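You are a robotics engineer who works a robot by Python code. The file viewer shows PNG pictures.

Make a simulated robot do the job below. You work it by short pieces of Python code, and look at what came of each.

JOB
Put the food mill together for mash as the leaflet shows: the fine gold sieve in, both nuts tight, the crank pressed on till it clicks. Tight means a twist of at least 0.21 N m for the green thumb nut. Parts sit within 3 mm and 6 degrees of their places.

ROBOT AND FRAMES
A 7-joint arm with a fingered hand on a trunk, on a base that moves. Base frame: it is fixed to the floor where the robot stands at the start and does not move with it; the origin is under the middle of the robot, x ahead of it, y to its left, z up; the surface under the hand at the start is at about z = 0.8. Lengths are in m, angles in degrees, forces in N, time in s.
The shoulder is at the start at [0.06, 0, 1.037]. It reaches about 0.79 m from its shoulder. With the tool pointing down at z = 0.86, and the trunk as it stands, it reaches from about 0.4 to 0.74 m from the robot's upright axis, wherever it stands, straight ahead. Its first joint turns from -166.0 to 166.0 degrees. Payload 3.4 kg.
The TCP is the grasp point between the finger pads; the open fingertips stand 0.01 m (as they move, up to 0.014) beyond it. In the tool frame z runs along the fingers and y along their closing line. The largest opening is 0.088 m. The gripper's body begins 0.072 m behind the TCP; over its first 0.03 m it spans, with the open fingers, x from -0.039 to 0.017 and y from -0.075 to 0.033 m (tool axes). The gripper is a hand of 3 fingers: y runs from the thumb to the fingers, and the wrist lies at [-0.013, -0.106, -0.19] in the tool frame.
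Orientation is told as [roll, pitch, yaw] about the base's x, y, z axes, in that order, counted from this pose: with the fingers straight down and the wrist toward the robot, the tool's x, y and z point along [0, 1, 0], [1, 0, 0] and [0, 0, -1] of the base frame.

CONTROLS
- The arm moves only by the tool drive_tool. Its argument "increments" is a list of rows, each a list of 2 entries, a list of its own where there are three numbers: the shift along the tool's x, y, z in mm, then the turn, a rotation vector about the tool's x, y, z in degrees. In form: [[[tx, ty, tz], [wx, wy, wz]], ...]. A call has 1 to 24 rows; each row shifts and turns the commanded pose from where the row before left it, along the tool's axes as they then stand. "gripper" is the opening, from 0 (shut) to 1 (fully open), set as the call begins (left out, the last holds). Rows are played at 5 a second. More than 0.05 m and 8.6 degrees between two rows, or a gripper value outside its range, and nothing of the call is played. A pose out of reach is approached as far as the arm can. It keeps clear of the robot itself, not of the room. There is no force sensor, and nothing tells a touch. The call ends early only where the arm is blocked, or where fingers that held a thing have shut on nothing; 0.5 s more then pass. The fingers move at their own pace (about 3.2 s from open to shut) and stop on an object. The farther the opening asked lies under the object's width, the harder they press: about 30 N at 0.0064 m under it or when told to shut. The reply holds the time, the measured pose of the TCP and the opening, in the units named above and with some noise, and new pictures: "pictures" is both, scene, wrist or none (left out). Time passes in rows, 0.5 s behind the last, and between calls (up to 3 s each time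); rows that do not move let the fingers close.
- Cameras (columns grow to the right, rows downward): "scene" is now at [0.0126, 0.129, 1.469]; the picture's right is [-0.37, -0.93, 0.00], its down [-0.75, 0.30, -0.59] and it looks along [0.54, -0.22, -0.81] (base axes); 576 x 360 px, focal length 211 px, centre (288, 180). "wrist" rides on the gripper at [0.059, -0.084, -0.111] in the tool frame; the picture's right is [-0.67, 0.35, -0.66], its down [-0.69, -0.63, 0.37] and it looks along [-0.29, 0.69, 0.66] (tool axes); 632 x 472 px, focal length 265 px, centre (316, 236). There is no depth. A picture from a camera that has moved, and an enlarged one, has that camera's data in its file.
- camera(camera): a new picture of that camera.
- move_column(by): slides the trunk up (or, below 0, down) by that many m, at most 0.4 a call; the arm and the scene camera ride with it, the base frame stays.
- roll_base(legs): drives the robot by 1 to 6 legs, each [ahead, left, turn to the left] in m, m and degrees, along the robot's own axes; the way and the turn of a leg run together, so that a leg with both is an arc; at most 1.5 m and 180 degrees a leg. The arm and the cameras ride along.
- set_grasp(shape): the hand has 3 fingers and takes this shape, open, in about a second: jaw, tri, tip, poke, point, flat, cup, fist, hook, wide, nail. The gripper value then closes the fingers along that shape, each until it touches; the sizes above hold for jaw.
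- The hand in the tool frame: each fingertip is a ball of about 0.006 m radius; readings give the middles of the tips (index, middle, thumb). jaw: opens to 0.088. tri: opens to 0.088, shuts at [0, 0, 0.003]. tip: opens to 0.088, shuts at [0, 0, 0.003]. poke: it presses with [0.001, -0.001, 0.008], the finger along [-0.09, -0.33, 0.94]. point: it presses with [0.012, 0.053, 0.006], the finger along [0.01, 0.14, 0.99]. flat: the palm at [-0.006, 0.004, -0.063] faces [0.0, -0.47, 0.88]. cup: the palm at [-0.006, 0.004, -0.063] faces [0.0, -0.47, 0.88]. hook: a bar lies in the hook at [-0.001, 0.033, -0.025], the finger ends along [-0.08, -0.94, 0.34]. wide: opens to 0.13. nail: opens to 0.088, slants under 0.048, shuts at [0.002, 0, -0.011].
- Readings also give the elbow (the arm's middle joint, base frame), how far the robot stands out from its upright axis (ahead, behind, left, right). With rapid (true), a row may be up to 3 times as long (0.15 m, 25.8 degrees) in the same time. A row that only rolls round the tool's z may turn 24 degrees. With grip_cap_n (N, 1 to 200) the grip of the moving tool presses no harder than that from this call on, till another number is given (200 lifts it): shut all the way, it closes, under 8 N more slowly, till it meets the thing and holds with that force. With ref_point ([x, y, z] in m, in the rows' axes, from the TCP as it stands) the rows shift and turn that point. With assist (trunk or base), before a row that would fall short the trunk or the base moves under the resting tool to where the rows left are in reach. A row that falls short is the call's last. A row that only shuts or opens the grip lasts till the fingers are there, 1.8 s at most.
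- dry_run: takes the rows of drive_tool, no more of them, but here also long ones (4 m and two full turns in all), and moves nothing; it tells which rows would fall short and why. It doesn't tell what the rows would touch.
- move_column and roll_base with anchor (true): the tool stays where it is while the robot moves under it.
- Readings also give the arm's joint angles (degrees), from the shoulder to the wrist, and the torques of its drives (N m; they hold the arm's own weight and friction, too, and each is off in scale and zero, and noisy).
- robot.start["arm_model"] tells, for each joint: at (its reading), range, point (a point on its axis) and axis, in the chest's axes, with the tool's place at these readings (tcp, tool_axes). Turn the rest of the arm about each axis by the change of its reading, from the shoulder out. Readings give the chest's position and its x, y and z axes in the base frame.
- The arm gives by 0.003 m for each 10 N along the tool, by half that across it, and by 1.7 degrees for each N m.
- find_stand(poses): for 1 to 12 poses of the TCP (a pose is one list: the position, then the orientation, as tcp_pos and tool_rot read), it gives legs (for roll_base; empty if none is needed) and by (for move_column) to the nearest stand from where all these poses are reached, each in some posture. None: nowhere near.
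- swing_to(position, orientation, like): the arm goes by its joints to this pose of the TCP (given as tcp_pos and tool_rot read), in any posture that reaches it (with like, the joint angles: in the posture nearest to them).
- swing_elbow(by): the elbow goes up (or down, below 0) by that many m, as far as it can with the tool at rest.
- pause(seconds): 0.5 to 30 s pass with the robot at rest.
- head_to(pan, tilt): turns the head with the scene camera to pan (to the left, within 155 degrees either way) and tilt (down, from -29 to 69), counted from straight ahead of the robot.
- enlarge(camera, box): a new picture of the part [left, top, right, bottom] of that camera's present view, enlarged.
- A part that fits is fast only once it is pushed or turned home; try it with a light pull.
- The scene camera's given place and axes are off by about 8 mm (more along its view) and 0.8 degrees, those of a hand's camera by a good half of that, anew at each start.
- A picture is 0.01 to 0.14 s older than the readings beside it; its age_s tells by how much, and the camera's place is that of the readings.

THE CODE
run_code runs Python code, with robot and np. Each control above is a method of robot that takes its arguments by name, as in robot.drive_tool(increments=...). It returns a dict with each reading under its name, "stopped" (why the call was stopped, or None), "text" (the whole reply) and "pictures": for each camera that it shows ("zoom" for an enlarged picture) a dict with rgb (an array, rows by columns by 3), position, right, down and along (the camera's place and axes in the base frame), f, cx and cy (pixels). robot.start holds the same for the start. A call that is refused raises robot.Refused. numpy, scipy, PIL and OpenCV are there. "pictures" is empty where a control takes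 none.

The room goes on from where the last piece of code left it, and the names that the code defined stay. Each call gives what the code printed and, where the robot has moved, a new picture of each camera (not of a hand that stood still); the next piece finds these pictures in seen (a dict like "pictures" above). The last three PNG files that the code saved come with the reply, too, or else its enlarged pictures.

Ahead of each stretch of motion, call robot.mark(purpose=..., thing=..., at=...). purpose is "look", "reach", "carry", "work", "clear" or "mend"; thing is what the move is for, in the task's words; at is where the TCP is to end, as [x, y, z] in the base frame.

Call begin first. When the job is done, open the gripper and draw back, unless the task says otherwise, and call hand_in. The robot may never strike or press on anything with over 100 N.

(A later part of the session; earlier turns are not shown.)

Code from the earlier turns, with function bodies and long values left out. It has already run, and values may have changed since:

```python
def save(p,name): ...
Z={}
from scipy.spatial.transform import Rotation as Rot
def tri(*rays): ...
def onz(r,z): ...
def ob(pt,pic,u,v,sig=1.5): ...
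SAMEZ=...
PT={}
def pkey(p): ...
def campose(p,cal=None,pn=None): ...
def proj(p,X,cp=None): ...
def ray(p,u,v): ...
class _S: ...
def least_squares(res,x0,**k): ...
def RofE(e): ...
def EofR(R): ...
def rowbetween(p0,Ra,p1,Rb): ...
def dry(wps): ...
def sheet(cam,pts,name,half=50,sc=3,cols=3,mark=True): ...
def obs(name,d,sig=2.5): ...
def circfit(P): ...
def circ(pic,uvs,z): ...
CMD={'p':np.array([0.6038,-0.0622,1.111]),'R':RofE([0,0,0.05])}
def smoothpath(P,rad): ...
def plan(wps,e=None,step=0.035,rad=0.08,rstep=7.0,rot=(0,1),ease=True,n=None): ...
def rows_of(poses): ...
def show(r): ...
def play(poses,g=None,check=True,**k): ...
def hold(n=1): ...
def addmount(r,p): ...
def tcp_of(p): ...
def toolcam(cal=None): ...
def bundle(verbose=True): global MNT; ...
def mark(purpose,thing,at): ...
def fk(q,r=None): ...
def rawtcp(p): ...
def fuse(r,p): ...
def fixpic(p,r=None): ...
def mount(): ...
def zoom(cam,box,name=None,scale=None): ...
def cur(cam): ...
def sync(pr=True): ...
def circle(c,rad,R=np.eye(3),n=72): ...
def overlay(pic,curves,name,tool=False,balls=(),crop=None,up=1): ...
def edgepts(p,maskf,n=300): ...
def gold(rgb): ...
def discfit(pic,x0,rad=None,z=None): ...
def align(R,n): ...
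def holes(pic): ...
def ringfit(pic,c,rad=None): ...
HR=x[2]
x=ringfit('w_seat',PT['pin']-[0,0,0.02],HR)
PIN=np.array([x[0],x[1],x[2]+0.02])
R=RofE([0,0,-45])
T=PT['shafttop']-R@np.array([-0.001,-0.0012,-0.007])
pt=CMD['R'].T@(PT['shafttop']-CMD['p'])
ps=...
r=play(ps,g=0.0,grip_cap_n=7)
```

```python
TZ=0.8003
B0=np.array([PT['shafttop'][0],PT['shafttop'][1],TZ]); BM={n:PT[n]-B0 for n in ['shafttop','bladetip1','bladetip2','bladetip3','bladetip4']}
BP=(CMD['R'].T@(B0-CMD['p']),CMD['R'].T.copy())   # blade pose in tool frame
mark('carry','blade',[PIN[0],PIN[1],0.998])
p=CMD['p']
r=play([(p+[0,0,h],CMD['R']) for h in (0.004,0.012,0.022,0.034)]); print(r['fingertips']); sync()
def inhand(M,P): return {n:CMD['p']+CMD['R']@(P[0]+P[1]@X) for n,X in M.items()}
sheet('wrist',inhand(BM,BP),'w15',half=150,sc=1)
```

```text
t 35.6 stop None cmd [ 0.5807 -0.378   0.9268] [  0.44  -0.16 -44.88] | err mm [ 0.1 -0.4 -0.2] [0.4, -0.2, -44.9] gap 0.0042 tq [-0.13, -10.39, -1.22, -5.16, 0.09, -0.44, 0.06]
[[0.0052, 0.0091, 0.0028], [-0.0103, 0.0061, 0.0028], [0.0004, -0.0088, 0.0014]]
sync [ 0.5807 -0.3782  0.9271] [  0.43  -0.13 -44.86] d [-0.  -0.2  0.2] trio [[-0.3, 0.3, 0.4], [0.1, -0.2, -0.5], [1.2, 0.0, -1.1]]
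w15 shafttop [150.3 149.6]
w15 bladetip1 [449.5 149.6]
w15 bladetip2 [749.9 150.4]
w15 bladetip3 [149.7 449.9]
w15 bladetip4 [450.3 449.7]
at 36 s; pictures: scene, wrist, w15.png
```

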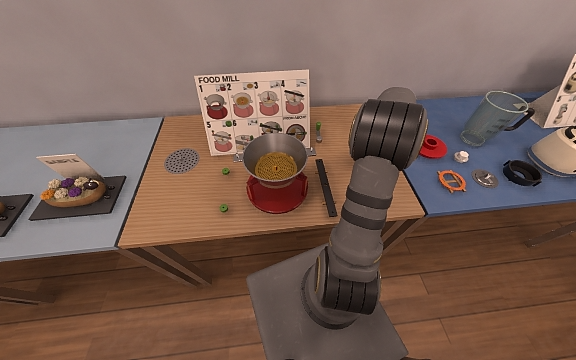

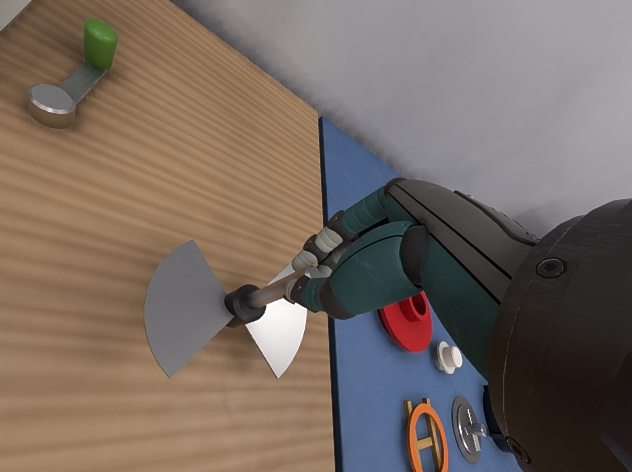

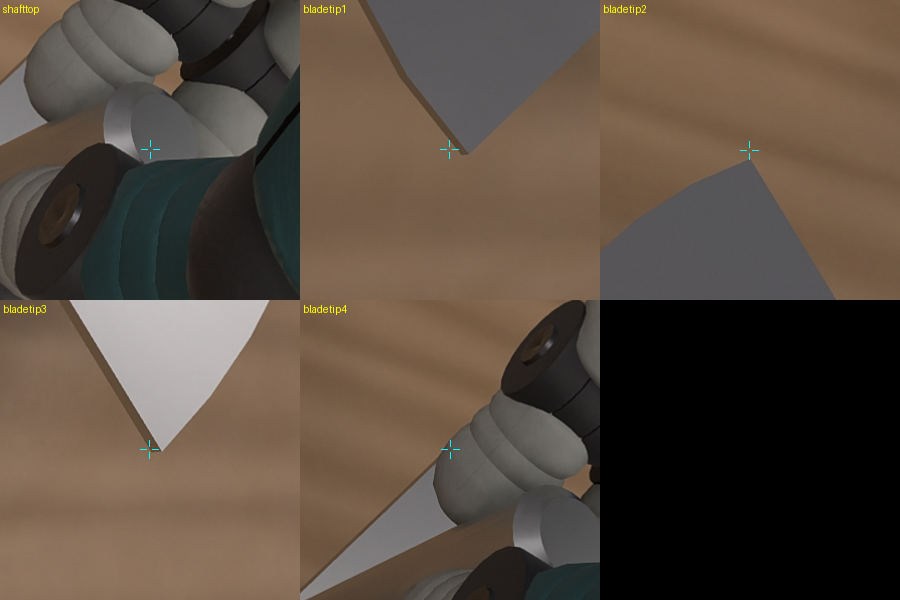

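```python
def fitpose(M,P,name,d,prior=(0.004,0.1),about=None):
    tc=toolcam(); a=np.zeros(3) if about is None else about
    def un(x):
        dR=Rot.from_rotvec(x[3:]).as_matrix(); return a+dR@(P[0]-a)+x[:3],dR@P[1]
    def res(x):
        t,R=un(x); r=[]
        for n,uv in d.items(): r+=list((proj(Z[name+':'+n],t+R@M[n],tc)-uv[:2])/(uv[2] if len(uv)>2 else 1.2))
        return np.r_[r,x[:3]/prior[0],x[3:]/prior[1]]
    s=least_squares(res,np.zeros(6)); print('pose change mm',s.x[:3]*1e3,'deg',np.degrees(s.x[3:]),'cost',s.cost); return un(s.x)
BP=fitpose(BM,BP,'w15',{'shafttop':(166,137,2),'bladetip1':(469,154),'bladetip2':(751,159),'bladetip3':(162,451)})
R=RofE([0,0,5]); T=PIN+[0,0,0.014]-R@BP[0]; p=CMD['p']; print(T)
r=play(plan([[p[0],p[1],1.125],[T[0],T[1],1.125],T],R,rad=0.08,step=0.03,rot=(0.1,0.85))); print(r['fingertips']); sync()
pts=inhand(BM,BP); del pts['bladetip4']; pts.update({n:PT[n] for n in ['studLtop','studRtop']})
sheet('wrist',pts,'w16',half=150,sc=1)
zoom('wrist',[130,220,340,400],'w_blade3')
zoom('scene',[244,140,308,180],'s_blade3')
```

```text
pose change mm [-0.7015  2.0024 -0.246 ] deg [ 1.3116 -0.1932 -0.4235] cost 0.5407463374611652
[ 0.5976 -0.0076  1.031 ]
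t 40.6 stop None cmd [ 0.5976 -0.0076  1.031 ] [-0.  0.  5.] | err mm [ 3.1 -0.5 -0.6] [-0.3, 0.1, 4.8] gap 0.0048 tq [-0.01, -4.84, -0.09, -5.55, 0.16, -0.62, 0.04]
[[0.0058, 0.0085, 0.003], [-0.0103, 0.0061, 0.0028], [0.0004, -0.0088, 0.0014]]
sync [ 0.6008 -0.0081  1.0316] [-0.26  0.16  4.86] d [ 3.2 -0.5  0.6] trio [[0.1, 0.0, 1.4], [-0.1, -0.0, -1.2], [0.2, -0.1, -1.7]]
w16 shafttop [150.  149.6]
w16 bladetip1 [450.4 150.3]
w16 bladetip2 [750.2 150.5]
w16 bladetip3 [149.6 450.3]
w16 studLtop [450.1 449.6]
w16 studRtop [749.7 450.4]
at 41 s; pictures: scene, wrist, w16.png, w_blade3.png, s_blade3.png
```

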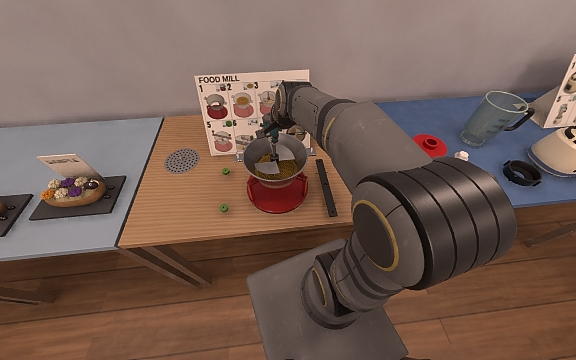

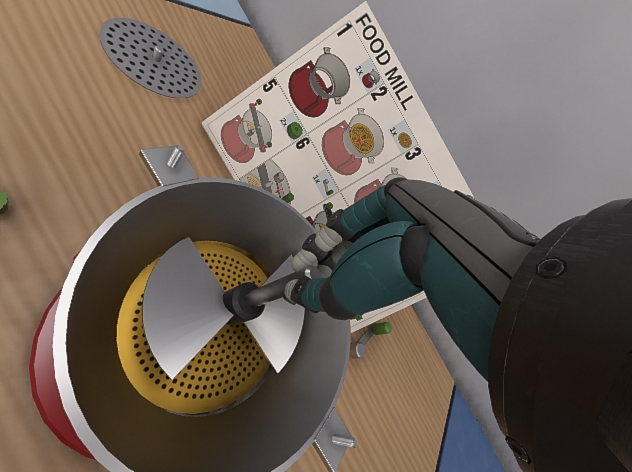

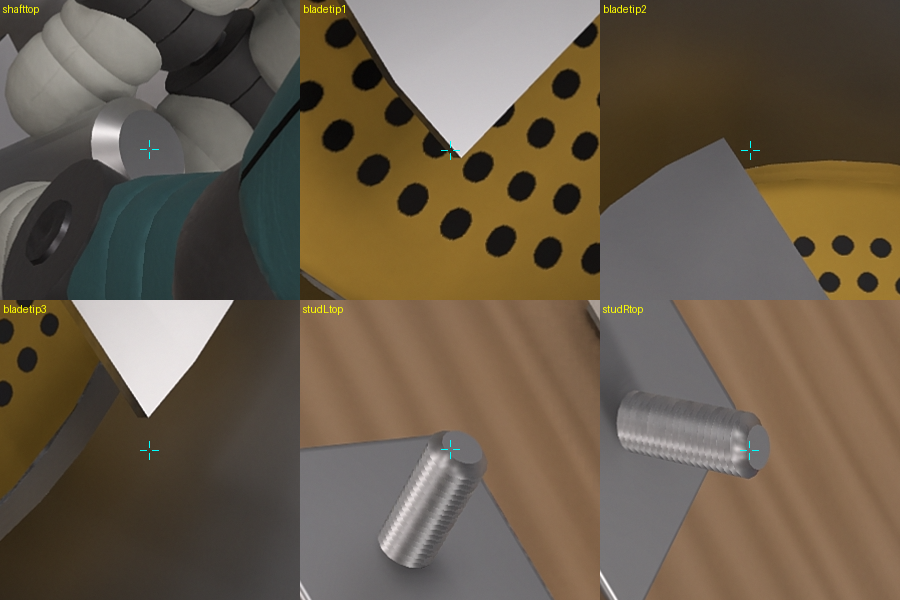

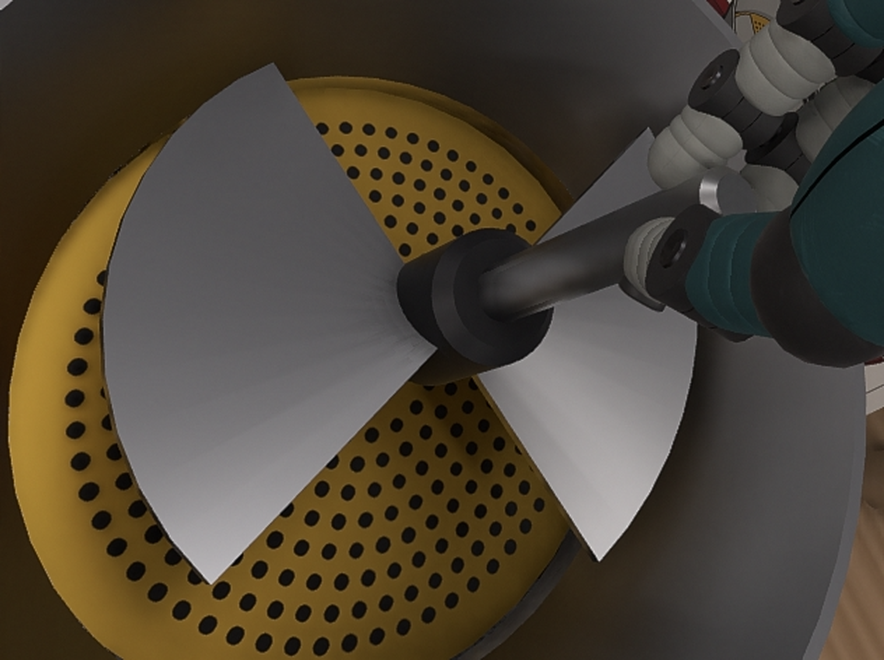

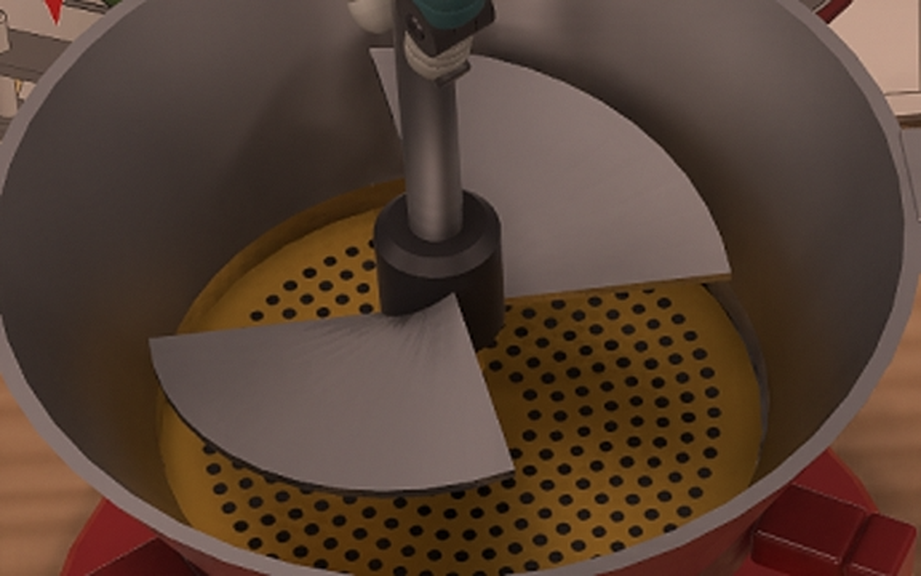

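```python
obs('w16',{'studLtop':(463,448),'studRtop':(759,448)},1.2)
bundle(['studLtop','studRtop','pin']); sync()
BP=fitpose(BM,BP,'w16',{'shafttop':(153,153,2),'bladetip1':(461,157),'bladetip2':(724,138),'bladetip3':(149,417)})
print('hub',CMD['p']+CMD['R']@BP[0],'axis',np.degrees(CMD['R']@BP[1][:,2]))
H=inhand(BM,BP)
for n,uv in {'bladetip1':(514,468),'bladetip2':(150,339),'bladetip3':(731,272),'bladetip4':(370,47)}.items(): print(n,H[n],(onz(ray('s_blade3',*uv),H[n][2])-H[n])*1e3)
x=ringfit('w_seat',PT['pin']-[0,0,0.02],HR); x2=ringfit('w_blade3',PT['pin']-[0,0,0.02],HR)
```

```text
cost 23.8 167
{'scene': array([-0.0025, -0.0004,  0.0138,  0.0049, -0.005 , -0.0039]), 'wrist': array([ 0.0018,  0.0031, -0.0059, -0.0027,  0.0044, -0.0036])} [0.0012 0.0014 0.0009 0.0017 0.0015 0.0012 0.0005 0.0004 0.001  0.0014
 0.0013 0.001 ]
pin [ 0.596  -0.0094  0.9264] [0.0011 0.0009 0.0021]
studLtop [0.6264 0.0995 0.9957] [0.0009 0.0006 0.001 ]
studRtop [ 0.5657 -0.1202  0.9956] [0.0007 0.0007 0.001 ]
sync [ 0.6002 -0.0076  1.031 ] [-0.26  0.17  4.88] d [-0.6  0.5 -0.6] trio [[0.7, -0.5, 2.0], [0.5, -0.5, -0.6], [0.8, -0.7, -1.1]]
pose change mm [-0.0843 -0.131  -0.177 ] deg [-0.6263  1.5451 -2.7696] cost 0.704339606618612
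hub [ 0.5999 -0.0079  0.9389] axis [ 1.0595 -0.4926 57.2839]
bladetip1 [ 0.535  -0.0019  0.9616] [ 0.5642 -0.2983  0.    ]
bladetip2 [0.6151 0.0561 0.9419] [-0.3846 -0.3109  0.    ]
bladetip3 [ 0.5855 -0.0722  0.9414] [ 0.1137 -0.4162  0.    ]
bladetip4 [ 0.6666 -0.0147  0.959 ] [ 0.4585 -0.2361  0.    ]
56 [ 0.5966 -0.0099  0.9053] [0.0068 0.0395] 4.666371144092141e-05
29 [ 0.5966 -0.0098  0.9051] [-0.1357 -0.1104] 3.2187755892659855e-05
at 41 s; pictures: none, as the robot has not moved
```

```python
PIN=np.array([0.5966,-0.0098,0.9252])
R=align(CMD['R'],-BP[1][:,2]); T=PIN+[0,0,0.004]-R@BP[0]
r=play(plan([T],R,step=0.005)); sync()
pts=inhand(BM,BP); del pts['bladetip4']; pts.update({n:PT[n] for n in ['studLtop','studRtop']})
sheet('wrist',pts,'w17',half=150,sc=1)
```

```text
t 41.9 stop None cmd [ 0.5952 -0.0087  1.0212] [-0.85 -0.84  4.88] | err mm [ 1.   0.5 -0.7] [-0.8, -0.8, 4.7] gap 0.0048 tq [0.18, -5.53, -0.22, -5.67, 0.17, -0.67, -0.03]
sync [ 0.5961 -0.0082  1.0215] [-0.82 -0.76  4.82] d [0.9 0.5 0.2] trio [[-0.7, 0.1, 0.6], [0.1, 0.0, -1.0], [0.7, -0.2, -1.4]]
w17 shafttop [150.1 150.2]
w17 bladetip1 [450.3 149.6]
w17 bladetip2 [750.4 149.6]
w17 bladetip3 [149.5 450.1]
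w17 studLtop [450.3 449.9]
w17 studRtop [750.1 450.2]
at 42 s; pictures: scene, wrist, w17.png
```

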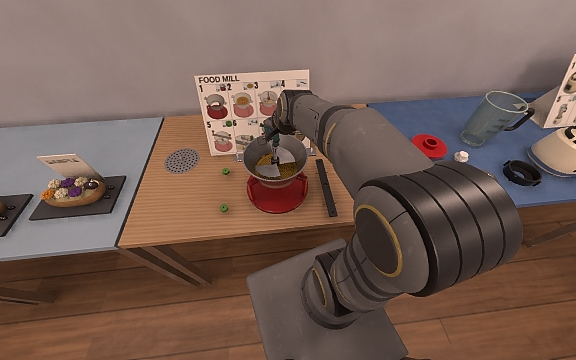

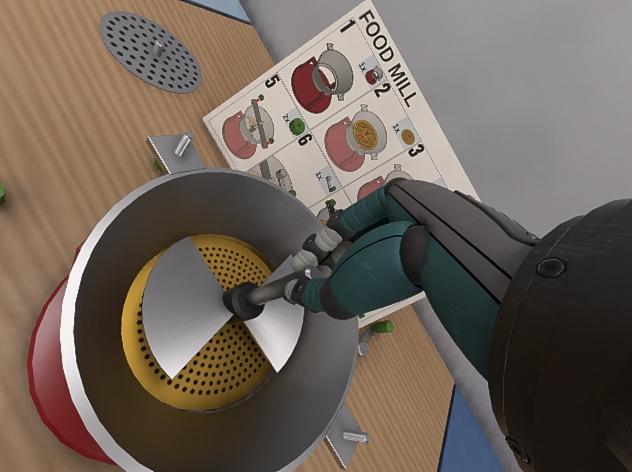

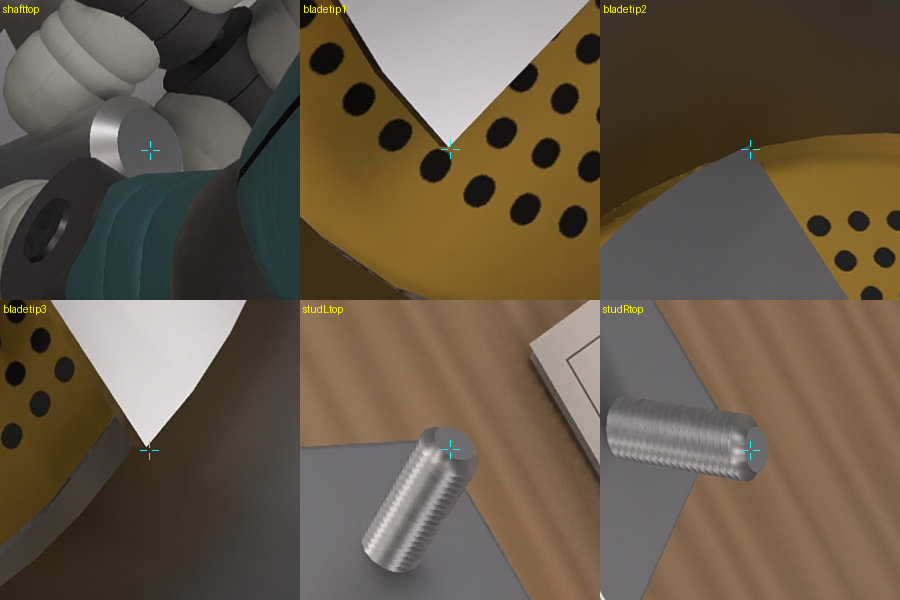

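```python
obs('w17',{'studLtop':(454,443),'studRtop':(757,449)},1.2)
bundle([]); sync()
BP=fitpose(BM,BP,'w17',{'shafttop':(150,150,2),'bladetip1':(449,147),'bladetip2':(750,147),'bladetip3':(147,447)})
print('hub',CMD['p']+CMD['R']@BP[0]-PIN)
R=CMD['R']; T=PIN-R@BP[0]
r=play([(T+[0,0,h],R) for h in (0.0025,0.0005,-0.002,-0.005,-0.009,-0.013,-0.017,-0.0195)]); print(r['fingertips']); sync()
pts=inhand(BM,BP); del pts['bladetip4']; pts.update({n:PT[n] for n in ['studLtop','studRtop']})
sheet('wrist',pts,'w18',half=150,sc=1)
zoom('scene',[244,140,308,180],'s_blade4')
```

```text
sync [ 0.596  -0.0083  1.0207] [-0.82 -0.75  4.82] d [-0.2 -0.1 -0.8] trio [[-0.6, 0.2, 1.4], [0.2, 0.1, -0.2], [0.9, -0.1, -0.6]]
pose change mm [-0.0138  0.0842  0.1373] deg [-0.072   0.207  -0.0322] cost 0.1780050439092086
hub [0.0008 0.0007 0.0033]
t 43.8 stop None cmd [ 0.5952 -0.0091  0.9979] [-0.82 -0.75  4.82] | err mm [-1.2 -0.2  1. ] [-0.8, -0.8, 4.7] gap 0.0047 tq [0.17, -5.2, 0.11, -5.09, 0.06, -0.57, 0.06]
[[0.0044, 0.0084, 0.0034], [-0.0103, 0.0061, 0.0028], [0.0004, -0.0088, 0.0014]]
sync [ 0.5941 -0.0085  0.9985] [-0.76 -0.77  4.79] d [-1.   0.5  0.7] trio [[-0.4, 0.8, -0.4], [-0.1, -0.8, 0.4], [2.0, -0.1, -0.3]]
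w18 shafttop [149.7 150.4]
w18 bladetip1 [450.2 149.8]
w18 bladetip2 [749.7 149.8]
w18 bladetip3 [150.3 450.4]
w18 studLtop [449.8 450. ]
w18 studRtop [750.1 450.1]
at 44 s; pictures: scene, wrist, w18.png, s_blade4.png
```

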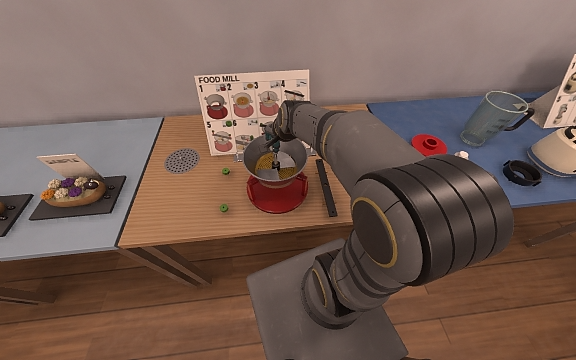

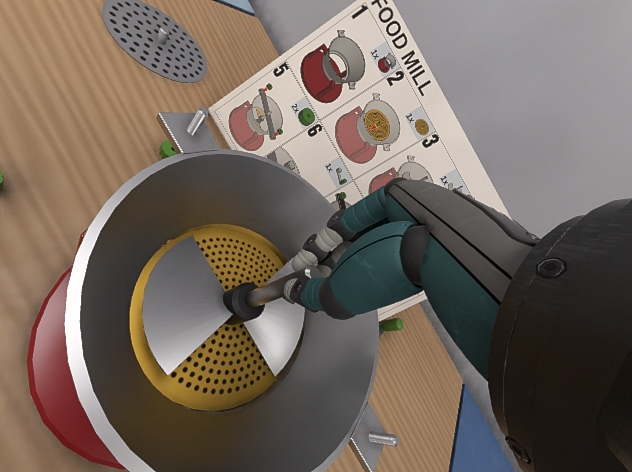

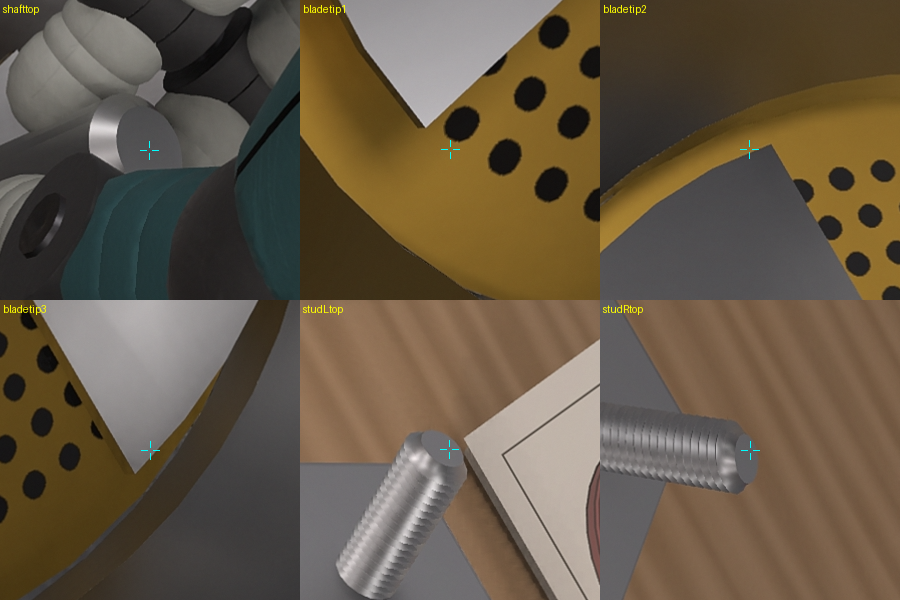

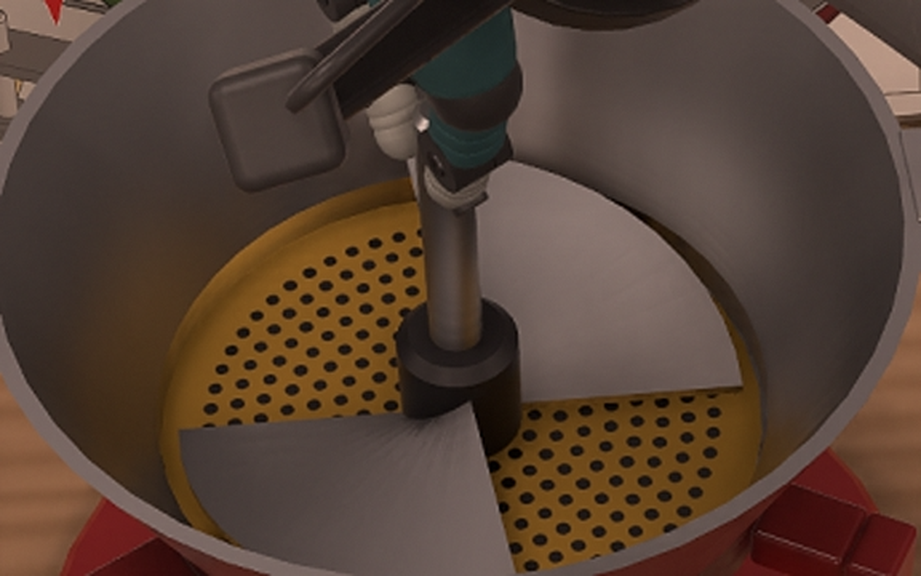

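```python
obs('w18',{'studLtop':(443,449),'studRtop':(747,459)},1.2)
bundle([]); sync()
BP=fitpose(BM,BP,'w18',{'shafttop':(149,148,2),'bladetip1':(426,127),'bladetip2':(771,144),'bladetip3':(136,473)})
hub=CMD['p']+CMD['R']@BP[0]; print('hub',hub,hub-PIN,np.degrees(CMD['R']@BP[1][:,2]))
assert hub[2]<0.9075
p=CMD['p']; mark('clear','blade',p+[0,0,0.045])
r=play(hold(4)+plan([p+[0,0,0.045]],[0,0,8],step=0.025,rot=(0.3,1)),g=0.55,grip_cap_n=15); sync()
PT['shaft']=np.array([PIN[0],PIN[1],1.005])
sheet('wrist',['shaft','studLtop','studRtop','nutA','barfar','crankhub'],'w19',half=75,sc=2)
sheet('scene',['shaft','studLtop','studRtop','barnear','barmid','barfar'],'s19')
```

```text
sync [ 0.5949 -0.0087  0.9985] [-0.78 -0.78  4.81] d [ 0.7 -0.2 -0. ] trio [[-1.2, 1.0, -0.3], [-0.9, -0.6, 0.4], [1.3, 0.1, -0.2]]
pose change mm [ 0.2746  0.1542 -0.0446] deg [ 0.3012 -0.3181  2.9727] cost 0.2694052779077924
hub [ 0.596  -0.0096  0.9064] [-0.0006  0.0002 -0.0188] [ 0.2471  0.0196 57.2952]
t 46.8 stop None cmd [ 0.5949 -0.0087  1.0435] [0. 0. 8.] | err mm [ 0.3  0.5 -1.2] [0.0, -0.2, 8.1] gap 0.049 tq [-0.2, -4.39, -0.29, -5.55, 0.22, -0.3, -0.01]
sync [ 0.5948 -0.0086  1.0419] [ 0.04 -0.14  8.14] d [-0.   0.1 -1.6] trio [[0.2, 0.2, -0.4], [0.4, 0.4, 0.4], [1.5, -0.6, -0.3]]
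w19 shaft [150.6 150.8]
w19 studLtop [450.7 150.4]
w19 studRtop [751.2 149.7]
w19 nutA [149.7 450.9]
w19 barfar [451.4 449.7]
w19 crankhub [751.  450.7]
s19 shaft [150.2 151.6]
s19 studLtop [451.6 150.3]
s19 studRtop [751.4 151.4]
s19 barnear [150.7 451.1]
s19 barmid [452.  451.1]
s19 barfar [751.5 449.6]
at 47 s; pictures: scene, wrist, w19.png, s19.png
```

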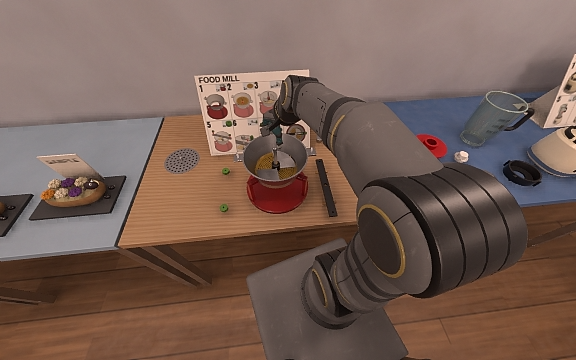

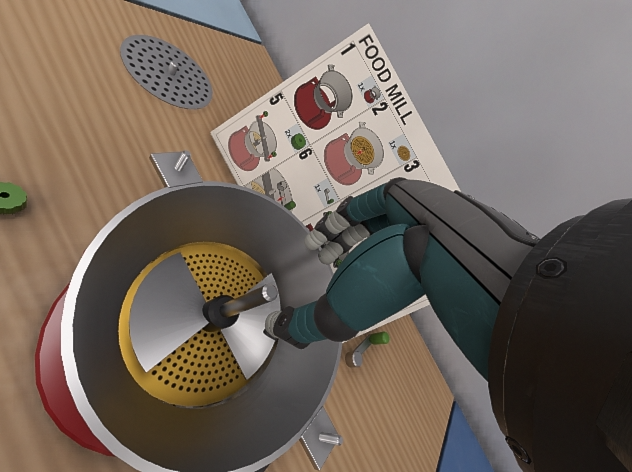

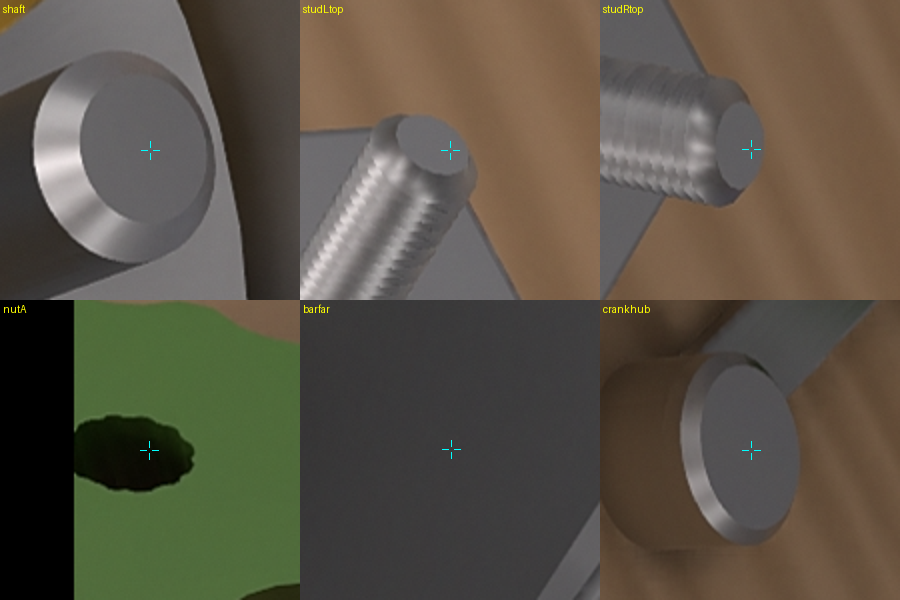

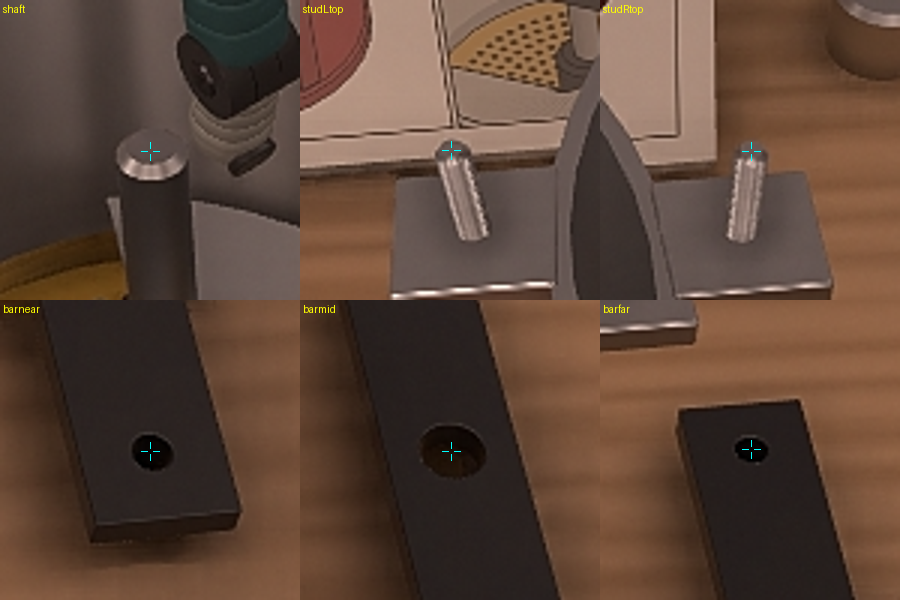

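```python
obs('w19',{'shaft':(144,149),'studLtop':(432,145),'studRtop':(740,145),'crankhub':(750,447),'nutA':(130,453,5)},2.4)
obs('s19',{'shaft':(153,148),'studLtop':(453,150),'studRtop':(751,150),'barnear':(152,452),'barmid':(453,451),'barfar':(751,449)},2)
bundle(['shaft','studLtop','studRtop','barnear','barmid','barfar','barc1','barc2']); sync()
def zbelow(X,r):
    o,d=r; t=((X-o)[:2]@d[:2])/(d[:2]@d[:2]); return (o+t*d)[2]
X=onz(ray('s_bar',490,503),PT['barmid'][2]); print('bar top',X,'bottom',zbelow(X,ray('s_bar',489,515)))
X=onz(ray('w_studR',344,510),PT['barmid'][2]); print('bottom',zbelow(X,ray('w_studR',327,517)))
print('holes',circ('w2:barmid',[(78,485),(172,369),(216,425),(125,541)],PT['barmid'][2]),circ('w_bar',[(193,562),(211,543),(221,556),(203,576)],PT['barmid'][2]))
d=PT['barfar']-PT['barnear']; ybar=np.degrees(np.arctan2(d[1],d[0]))+90; print(ybar)
R=RofE([0,0,ybar]); T=PT['barmid']-R@np.array([-0.001,0,0]); T[2]=PT['barmid'][2]-0.0008
mark('reach','cross bar',T)
ty=R[:,1]
r=play(plan([T-0.035*ty+[0,0,0.245],T-0.035*ty+[0,0,0.07],T+[0,0,0.022]],R,step=0.036,rad=0.06,rot=(0,0.7))); sync()
sheet('wrist',['barmid','barnear','barfar','barc1','barc2','nutA'],'w20',half=150,sc=1)
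```

```text
cost 29.3 194
{'scene': array([-0.0027, -0.    ,  0.0136,  0.0053, -0.0047, -0.0038]), 'wrist': array([ 0.0018,  0.0031, -0.0058, -0.0029,  0.0043, -0.0034])} [0.0011 0.0012 0.0009 0.0016 0.0014 0.0012 0.0005 0.0004 0.001  0.0014
 0.0012 0.001 ]
barc1 [ 0.4088 -0.1283  0.8155] [0.0008 0.0009 0.0014]
barc2 [ 0.4018 -0.155   0.8155] [0.0008 0.001  0.0014]
barfar [ 0.6379 -0.2061  0.8155] [0.001  0.0009 0.0014]
barmid [ 0.5279 -0.1758  0.8155] [0.0007 0.0007 0.0013]
barnear [ 0.4182 -0.1455  0.8155] [0.0006 0.0007 0.0014]
shaft [ 0.5964 -0.01    1.0056] [0.0014 0.0008 0.002 ]
studLtop [0.6263 0.0996 0.9957] [0.0009 0.0005 0.0009]
studRtop [ 0.5656 -0.1202  0.9956] [0.0007 0.0006 0.0009]
sync [ 0.5951 -0.0093  1.0421] [ 0.06 -0.15  8.09] d [ 0.3 -0.7  0.2] trio [[-0.1, 0.9, -0.6], [0.1, 1.1, 0.2], [1.2, 0.1, -0.5]]
bar top [ 0.4017 -0.1551  0.8155] bottom 0.8076119770979168
bottom 0.8103989095314834
holes (array([ 0.528 , -0.1758]), np.float64(0.0069), 0.0001) (array([ 0.4183, -0.1454]), np.float64(0.0041), 0.0)
74.55840947488882
t 50.5 stop None cmd [ 0.5269 -0.1756  0.8367] [ 0.    0.   74.56] | err mm [-1.2  1.1 -0.2] [0.0, -0.1, 74.2] gap 0.049 tq [-0.1, -9.29, -0.91, -3.33, 0.29, 0.36, -0.04]
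sync [ 0.5259 -0.1752  0.8369] [ 0.03 -0.06 74.26] d [-1.   0.4  0.2] trio [[0.2, -0.7, 0.4], [-0.2, 0.7, -0.4], [0.6, 0.1, -0.1]]
w20 barmid [150.2 149.8]
w20 barnear [449.9 150.1]
w20 barfar [750.3 149.7]
w20 barc1 [149.8 450.1]
w20 barc2 [450.4 449.6]
w20 nutA [749.7 450.4]
at 51 s; pictures: scene, wrist, w20.png
```

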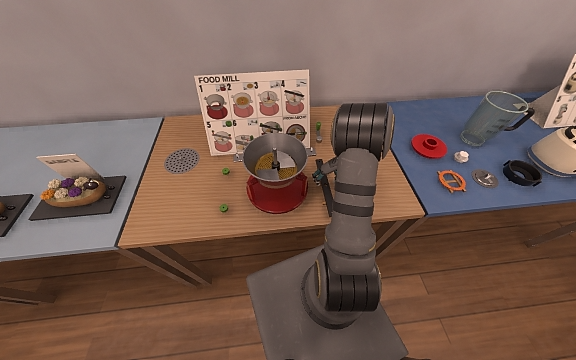

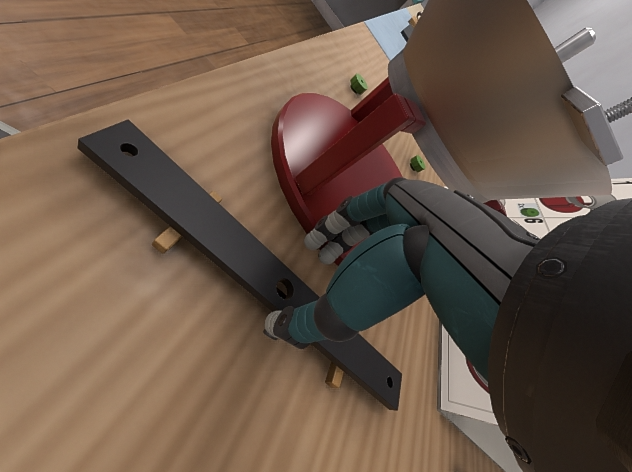

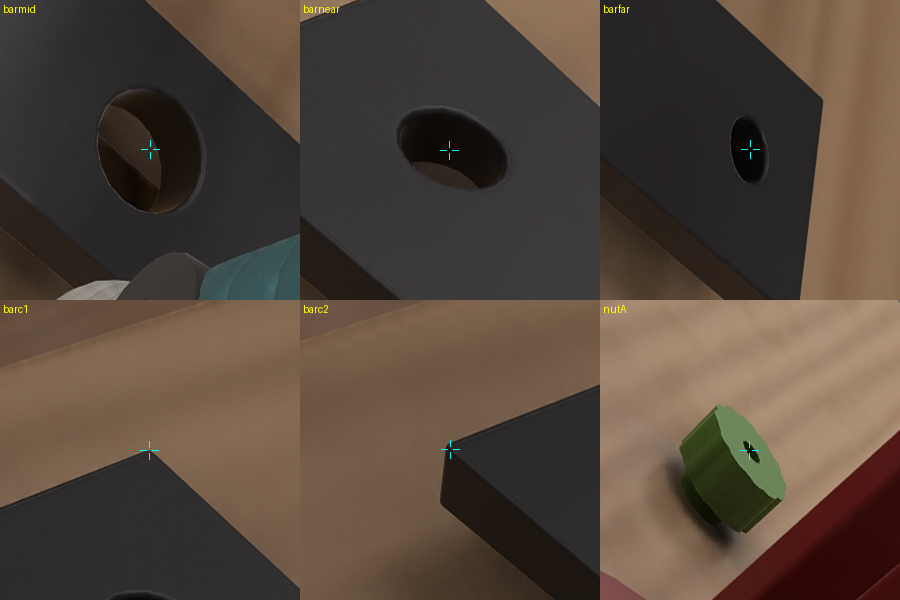

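```python
obs('w20',{'barmid':(151,150),'barnear':(452,149),'barfar':(749,150),'barc1':(150,450,2),'barc2':(447,445,2),'nutA':(752,452,2)},1.2)
bundle(['barnear','barmid','barfar','nutA','nutB']); sync()
zb=zbelow(PT['barc2'],ray('w20:barc2',441,503)); print('bottom',zb); BT=PT['barmid'][2]-zb
d=PT['barfar']-PT['barnear']; ybar=np.degrees(np.arctan2(d[1],d[0]))+90
R=CMD['R']; T=PT['barmid']-R@np.array([-0.001,0,0]); T[2]=PT['barmid'][2]-BT/2+0.0025+0.0003
r=play(plan([T],R,step=0.012),g=0.45); sync(); print(r['fingertips'])
sheet('wrist',['barmid','barnear','barfar'],'w21',half=150,sc=1)
```

```text
cost 30.2 206
{'scene': array([-0.0029, -0.0002,  0.0136,  0.0051, -0.0046, -0.0038]), 'wrist': array([ 0.0018,  0.0031, -0.0058, -0.0029,  0.0042, -0.0036])} [0.0011 0.0011 0.0009 0.0014 0.0013 0.001  0.0004 0.0004 0.0007 0.0011
 0.001  0.0008]
barfar [ 0.6378 -0.2061  0.8155] [0.0006 0.0005 0.0008]
barmid [ 0.5279 -0.1758  0.8156] [0.0004 0.0004 0.0008]
barnear [ 0.4182 -0.1453  0.8156] [0.0004 0.0004 0.0008]
nutA [0.573  0.1951 0.8167] [0.0006 0.0004 0.0008]
nutB [0.7322 0.1551 0.8167] [0.0006 0.0005 0.0008]
sync [ 0.5259 -0.1752  0.8369] [ 0.02 -0.06 74.29] d [-0.1  0.   0.1] trio [[0.2, -0.8, 0.3], [-0.2, 0.7, -0.4], [0.6, 0.1, -0.2]]
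bottom 0.8080278623055641
t 51.6 stop None cmd [ 0.5269 -0.1755  0.8146] [ 0.02 -0.06 74.29] | err mm [ 0.1  2.2 -1. ] [0.0, 0.0, 74.2] gap 0.0389 tq [0.26, -9.39, -1.13, -3.18, 0.23, 0.38, -0.01]
sync [ 0.5271 -0.1741  0.8137] [-0.02  0.03 74.33] d [ 0.1  1.4 -0.9] trio [[-0.5, -0.2, 0.4], [-0.1, 0.8, -0.1], [1.0, -0.3, -0.4]]
[[0.0056, 0.0263, 0.0036], [-0.009, 0.025, 0.0024], [-0.0004, -0.0267, 0.0035]]
w21 barmid [150.1 150.4]
w21 barnear [450.  149.6]
w21 barfar [750.1 149.7]
at 52 s; pictures: scene, wrist, w21.png
```

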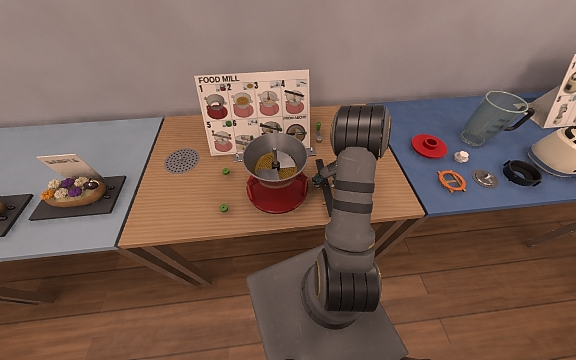

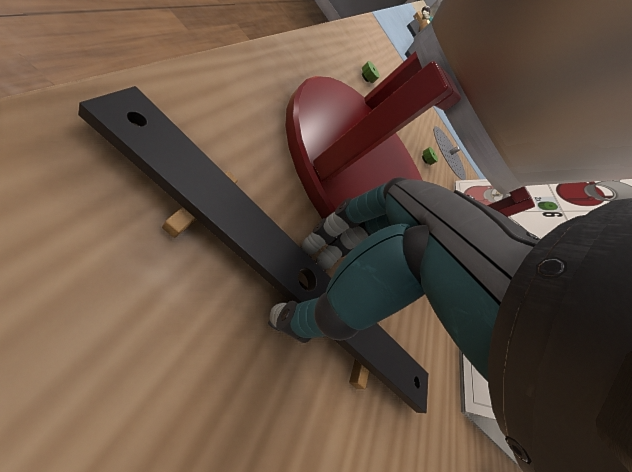

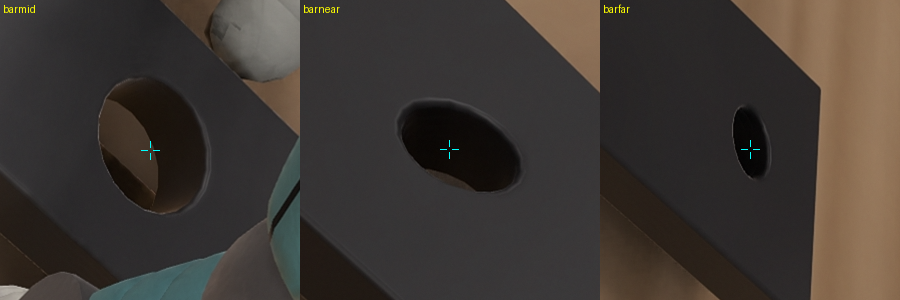

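```python
obs('w21',{'barmid':(154,146),'barnear':(459,145),'barfar':(752,142)},1.2)
bundle([]); sync(); pt=CMD['R'].T@(PT['barmid']-CMD['p']); print(pt)
T=CMD['p']+CMD['R']@np.array([pt[0]+0.0012,pt[1]+0.0005,pt[2]+0.0017])
r=play([(T,CMD['R'])]*4,g=0.0,grip_cap_n=14); sync(); print(r['fingertips'])
d=PT['barfar']-PT['barnear']; HL=np.linalg.norm(d)/2; ex=d/np.linalg.norm(d); ex[2]=0; RB=np.array([ex,np.cross([0,0,1],ex),[0,0,1]]).T
CM={n:RB.T@(PT[n]-PT['barmid']) for n in ['barmid','barnear','barfar','barc1','barc2']}; print(CM)
CP=(CMD['R'].T@(PT['barmid']-CMD['p']),CMD['R'].T@RB)
mark('carry','cross bar',[0.596,-0.01,0.982])
p=CMD['p']
r=play([(p+[0,0,h],CMD['R']) for h in (0.004,0.012,0.024)]); print(r['fingertips']); sync()
sheet('wrist',inhand(CM,CP),'w22',half=150,sc=1)
```

```text
sync [ 0.5269 -0.1745  0.8136] [-0.03  0.03 74.32] d [-0.2 -0.4 -0.1] trio [[-0.3, 0.2, 0.5], [0.1, 1.2, -0.0], [1.1, 0.0, -0.3]]
[-0.0012 -0.0009 -0.0021]
t 53.3 stop None cmd [ 0.5268 -0.1749  0.8141] [-0.03  0.03 74.32] | err mm [ 1.4 -0.9 -0.3] [0.0, 0.0, 74.2] gap 0.0227 tq [0.16, -10.03, -1.26, -3.44, 0.24, 0.52, 0.03]
sync [ 0.5274 -0.1761  0.8143] [-0.01  0.02 74.26] d [ 0.6 -1.3  0.2] trio [[-0.8, -0.2, 0.6], [0.8, 0.3, -0.5], [0.4, -0.7, -0.4]]
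[[0.0057, 0.0168, 0.0039], [-0.0092, 0.0169, 0.0033], [-0.0003, -0.0181, 0.0025]]
{'barmid': array([0., 0., 0.]), 'barnear': array([-0.1138,  0.0002,  0.0001]), 'barfar': array([0.1138, 0.0002, 0.    ]), 'barc1': array([-0.1275,  0.014 ,  0.    ]), 'barc2': array([-0.1274, -0.0135,  0.0001])}
t 54.5 stop None cmd [ 0.5274 -0.1761  0.8383] [-0.01  0.02 74.26] | err mm [-1.7  1.2  0.9] [0.0, 0.0, 74.2] gap 0.0226 tq [0.21, -9.99, -1.15, -3.95, 0.23, 0.6, 0.06]
[[0.0057, 0.0168, 0.0039], [-0.0094, 0.0163, 0.0046], [-0.0003, -0.0181, 0.0025]]
sync [ 0.5265 -0.176   0.8387] [ 0.01  0.01 74.26] d [-0.9  0.1  0.4] trio [[1.0, -2.0, -0.2], [-0.8, 1.1, 0.5], [0.8, 0.2, -0.4]]
w22 barmid [149.6 150. ]
w22 barnear [450.  149.9]
w22 barfar [749.8 150.4]
w22 barc1 [150.4 449.7]
w22 barc2 [449.7 449.7]
at 55 s; pictures: scene, wrist, w22.png
```

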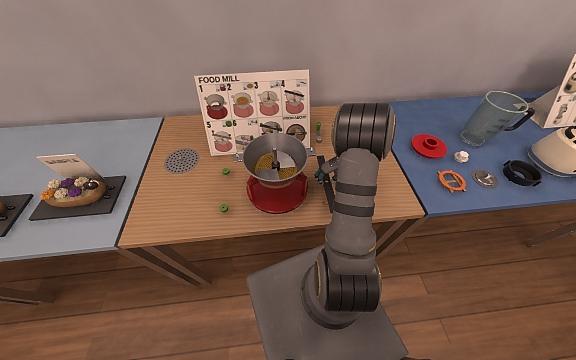

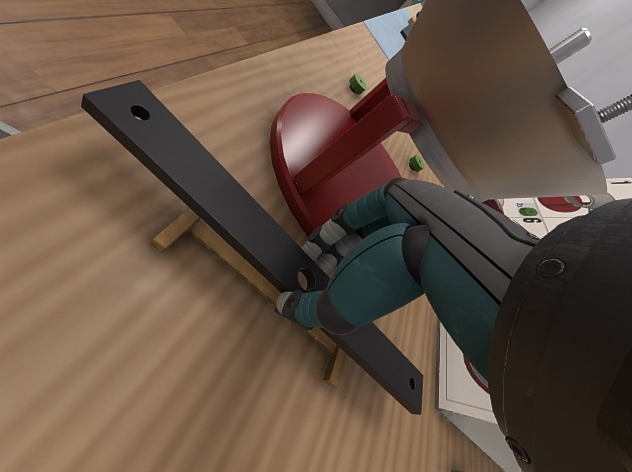

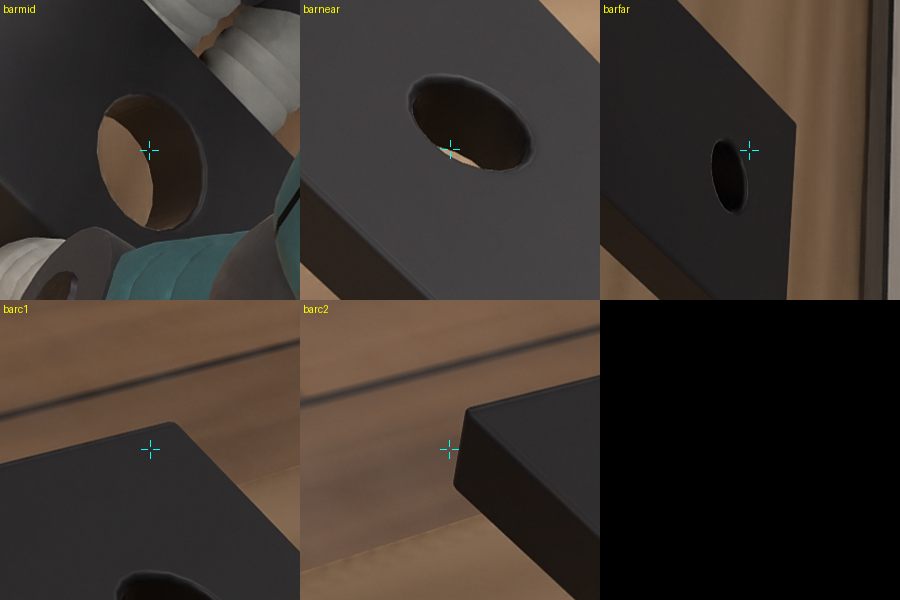

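```python
CP=fitpose(CM,CP,'w22',{'barmid':(152,162),'barnear':(470,123),'barfar':(730,176),'barc1':(174,421,2),'barc2':(468,408,2)})
def bartarget(h):
    d=PT['studRtop']-PT['studLtop']; d[2]=0; ex=d/np.linalg.norm(d); RT=np.array([ex,np.cross([0,0,1],ex),[0,0,1]]).T
    c=(PT['studRtop']+PT['studLtop'])/2; c[2]=h; R=RT@CP[1].T; return c-R@CP[0],R
T,R=bartarget(1.0056+0.008+0.010); print(T,EofR(R))
p=CMD['p']; ty=CMD['R'][:,1]
def timed(wps,R1,ts,trs,rad=0.08):
    C=smoothpath([CMD['p']]+list(wps),rad); s=np.r_[0,np.cumsum(np.linalg.norm(np.diff(C,axis=0),axis=1))]; rv=Rot.from_matrix(R1@CMD['R'].T).as_rotvec()
    ts=np.cumsum(ts)/np.sum(ts); trs=np.cumsum(trs)/np.sum(trs)
    return [(np.array([np.interp(a*s[-1],s,C[:,j]) for j in range(3)]),Rot.from_rotvec(rv*b).as_matrix()@CMD['R']) for a,b in zip(ts,trs)]
a=p-0.02*ty
ps=timed([[a[0],a[1],0.89],[a[0],a[1],1.05],[T[0],T[1],1.05],T],R,[12,24,32,32,32,30,26,22,20,20,20,20,20,20,18,16,14,12,9,6],[0]*6+[3,6]+[7.5]*10+[4,2],rad=0.05)
for q,Rq in ps:
    B=np.array([q+Rq@(CP[0]+CP[1]@np.array([x,y,-0.008])) for x in np.linspace(-.128,.128,41) for y in (-.014,.014)])
    dd=np.linalg.norm(B[:,:2]-[0.596,-0.01],axis=1)
    print(q,round(EofR(Rq)[2]),round(dd.min(),3),round(B[:,2].min(),3)); assert dd.min()>0.15 or B[:,2].min()>1.012
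r=play(ps); print(r['fingertips']); sync()
pts=inhand(CM,CP); pts.update({n:PT[n] for n in ['studLtop','studRtop','shaft','greypin']})
sheet('wrist',pts,'w23',half=150,sc=1)
zoom('scene',[228,125,324,185],'s_bar3')
```

```text
pose change mm [-0.4938 -1.2539 -0.5277] deg [1.0023 1.5746 0.7397] cost 0.30148635531510504
[ 0.5968 -0.0096  1.0216] [ -1.5893  -0.9733 -14.9568]
[ 0.5254 -0.1801  0.8501] 74 0.17 0.84
[ 0.5234 -0.1871  0.8733] 74 0.177 0.863
[ 0.5217 -0.193   0.905 ] 74 0.183 0.895
[ 0.5211 -0.1952  0.9373] 74 0.186 0.928
[ 0.5211 -0.1952  0.9697] 74 0.186 0.96
[ 0.5211 -0.1952  1.0001] 74 0.186 0.99
[ 0.5229 -0.1909  1.0258] 71 0.182 1.016
[ 0.5282 -0.1777  1.0425] 65 0.167 1.033
[ 0.5354 -0.1602  1.0491] 58 0.146 1.04
[ 0.543  -0.1414  1.05  ] 50 0.122 1.041
[ 0.5507 -0.1227  1.05  ] 43 0.096 1.042
[ 0.5583 -0.1039  1.05  ] 36 0.072 1.042
[ 0.566  -0.0852  1.05  ] 28 0.048 1.043
[ 0.5736 -0.0664  1.05  ] 21 0.027 1.043
[ 0.5805 -0.0496  1.0498] 13 0.011 1.043
[ 0.5865 -0.0347  1.048 ] 6 0.002 1.041
[ 0.5916 -0.0223  1.0435] -2 0.009 1.037
[ 0.5951 -0.0137  1.0359] -9 0.013 1.03
[ 0.5965 -0.0102  1.0276] -13 0.014 1.022
[ 0.5968 -0.0096  1.0216] -15 0.014 1.016
t 59.2 stop None cmd [ 0.5968 -0.0096  1.0216] [ -1.59  -0.97 -14.96] | err mm [ 1.  -0.3  0.3] [-1.6, -1.1, -15.0] gap 0.0217 tq [0.43, -4.83, -0.18, -5.29, -0.15, -0.46, 0.06]
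[[0.0052, 0.0162, 0.003], [-0.0091, 0.017, 0.0029], [-0.0002, -0.019, 0.0022]]
sync [ 0.5976 -0.0092  1.0222] [ -1.6   -1.05 -14.95] d [0.8 0.4 0.6] trio [[-0.3, 0.7, 0.3], [0.2, -0.7, -0.3], [0.7, -0.2, -0.1]]
w23 barmid [150.  149.7]
w23 barnear [450.4 150.2]
w23 barfar [750. 150.]
w23 barc1 [149.9 450.2]
w23 barc2 [450.  450.1]
w23 studLtop [749.6 450.1]
w23 studRtop [149.6 750. ]
w23 shaft [449.9 750.2]
at 59 s; pictures: scene, wrist, w23.png, s_bar3.png
```

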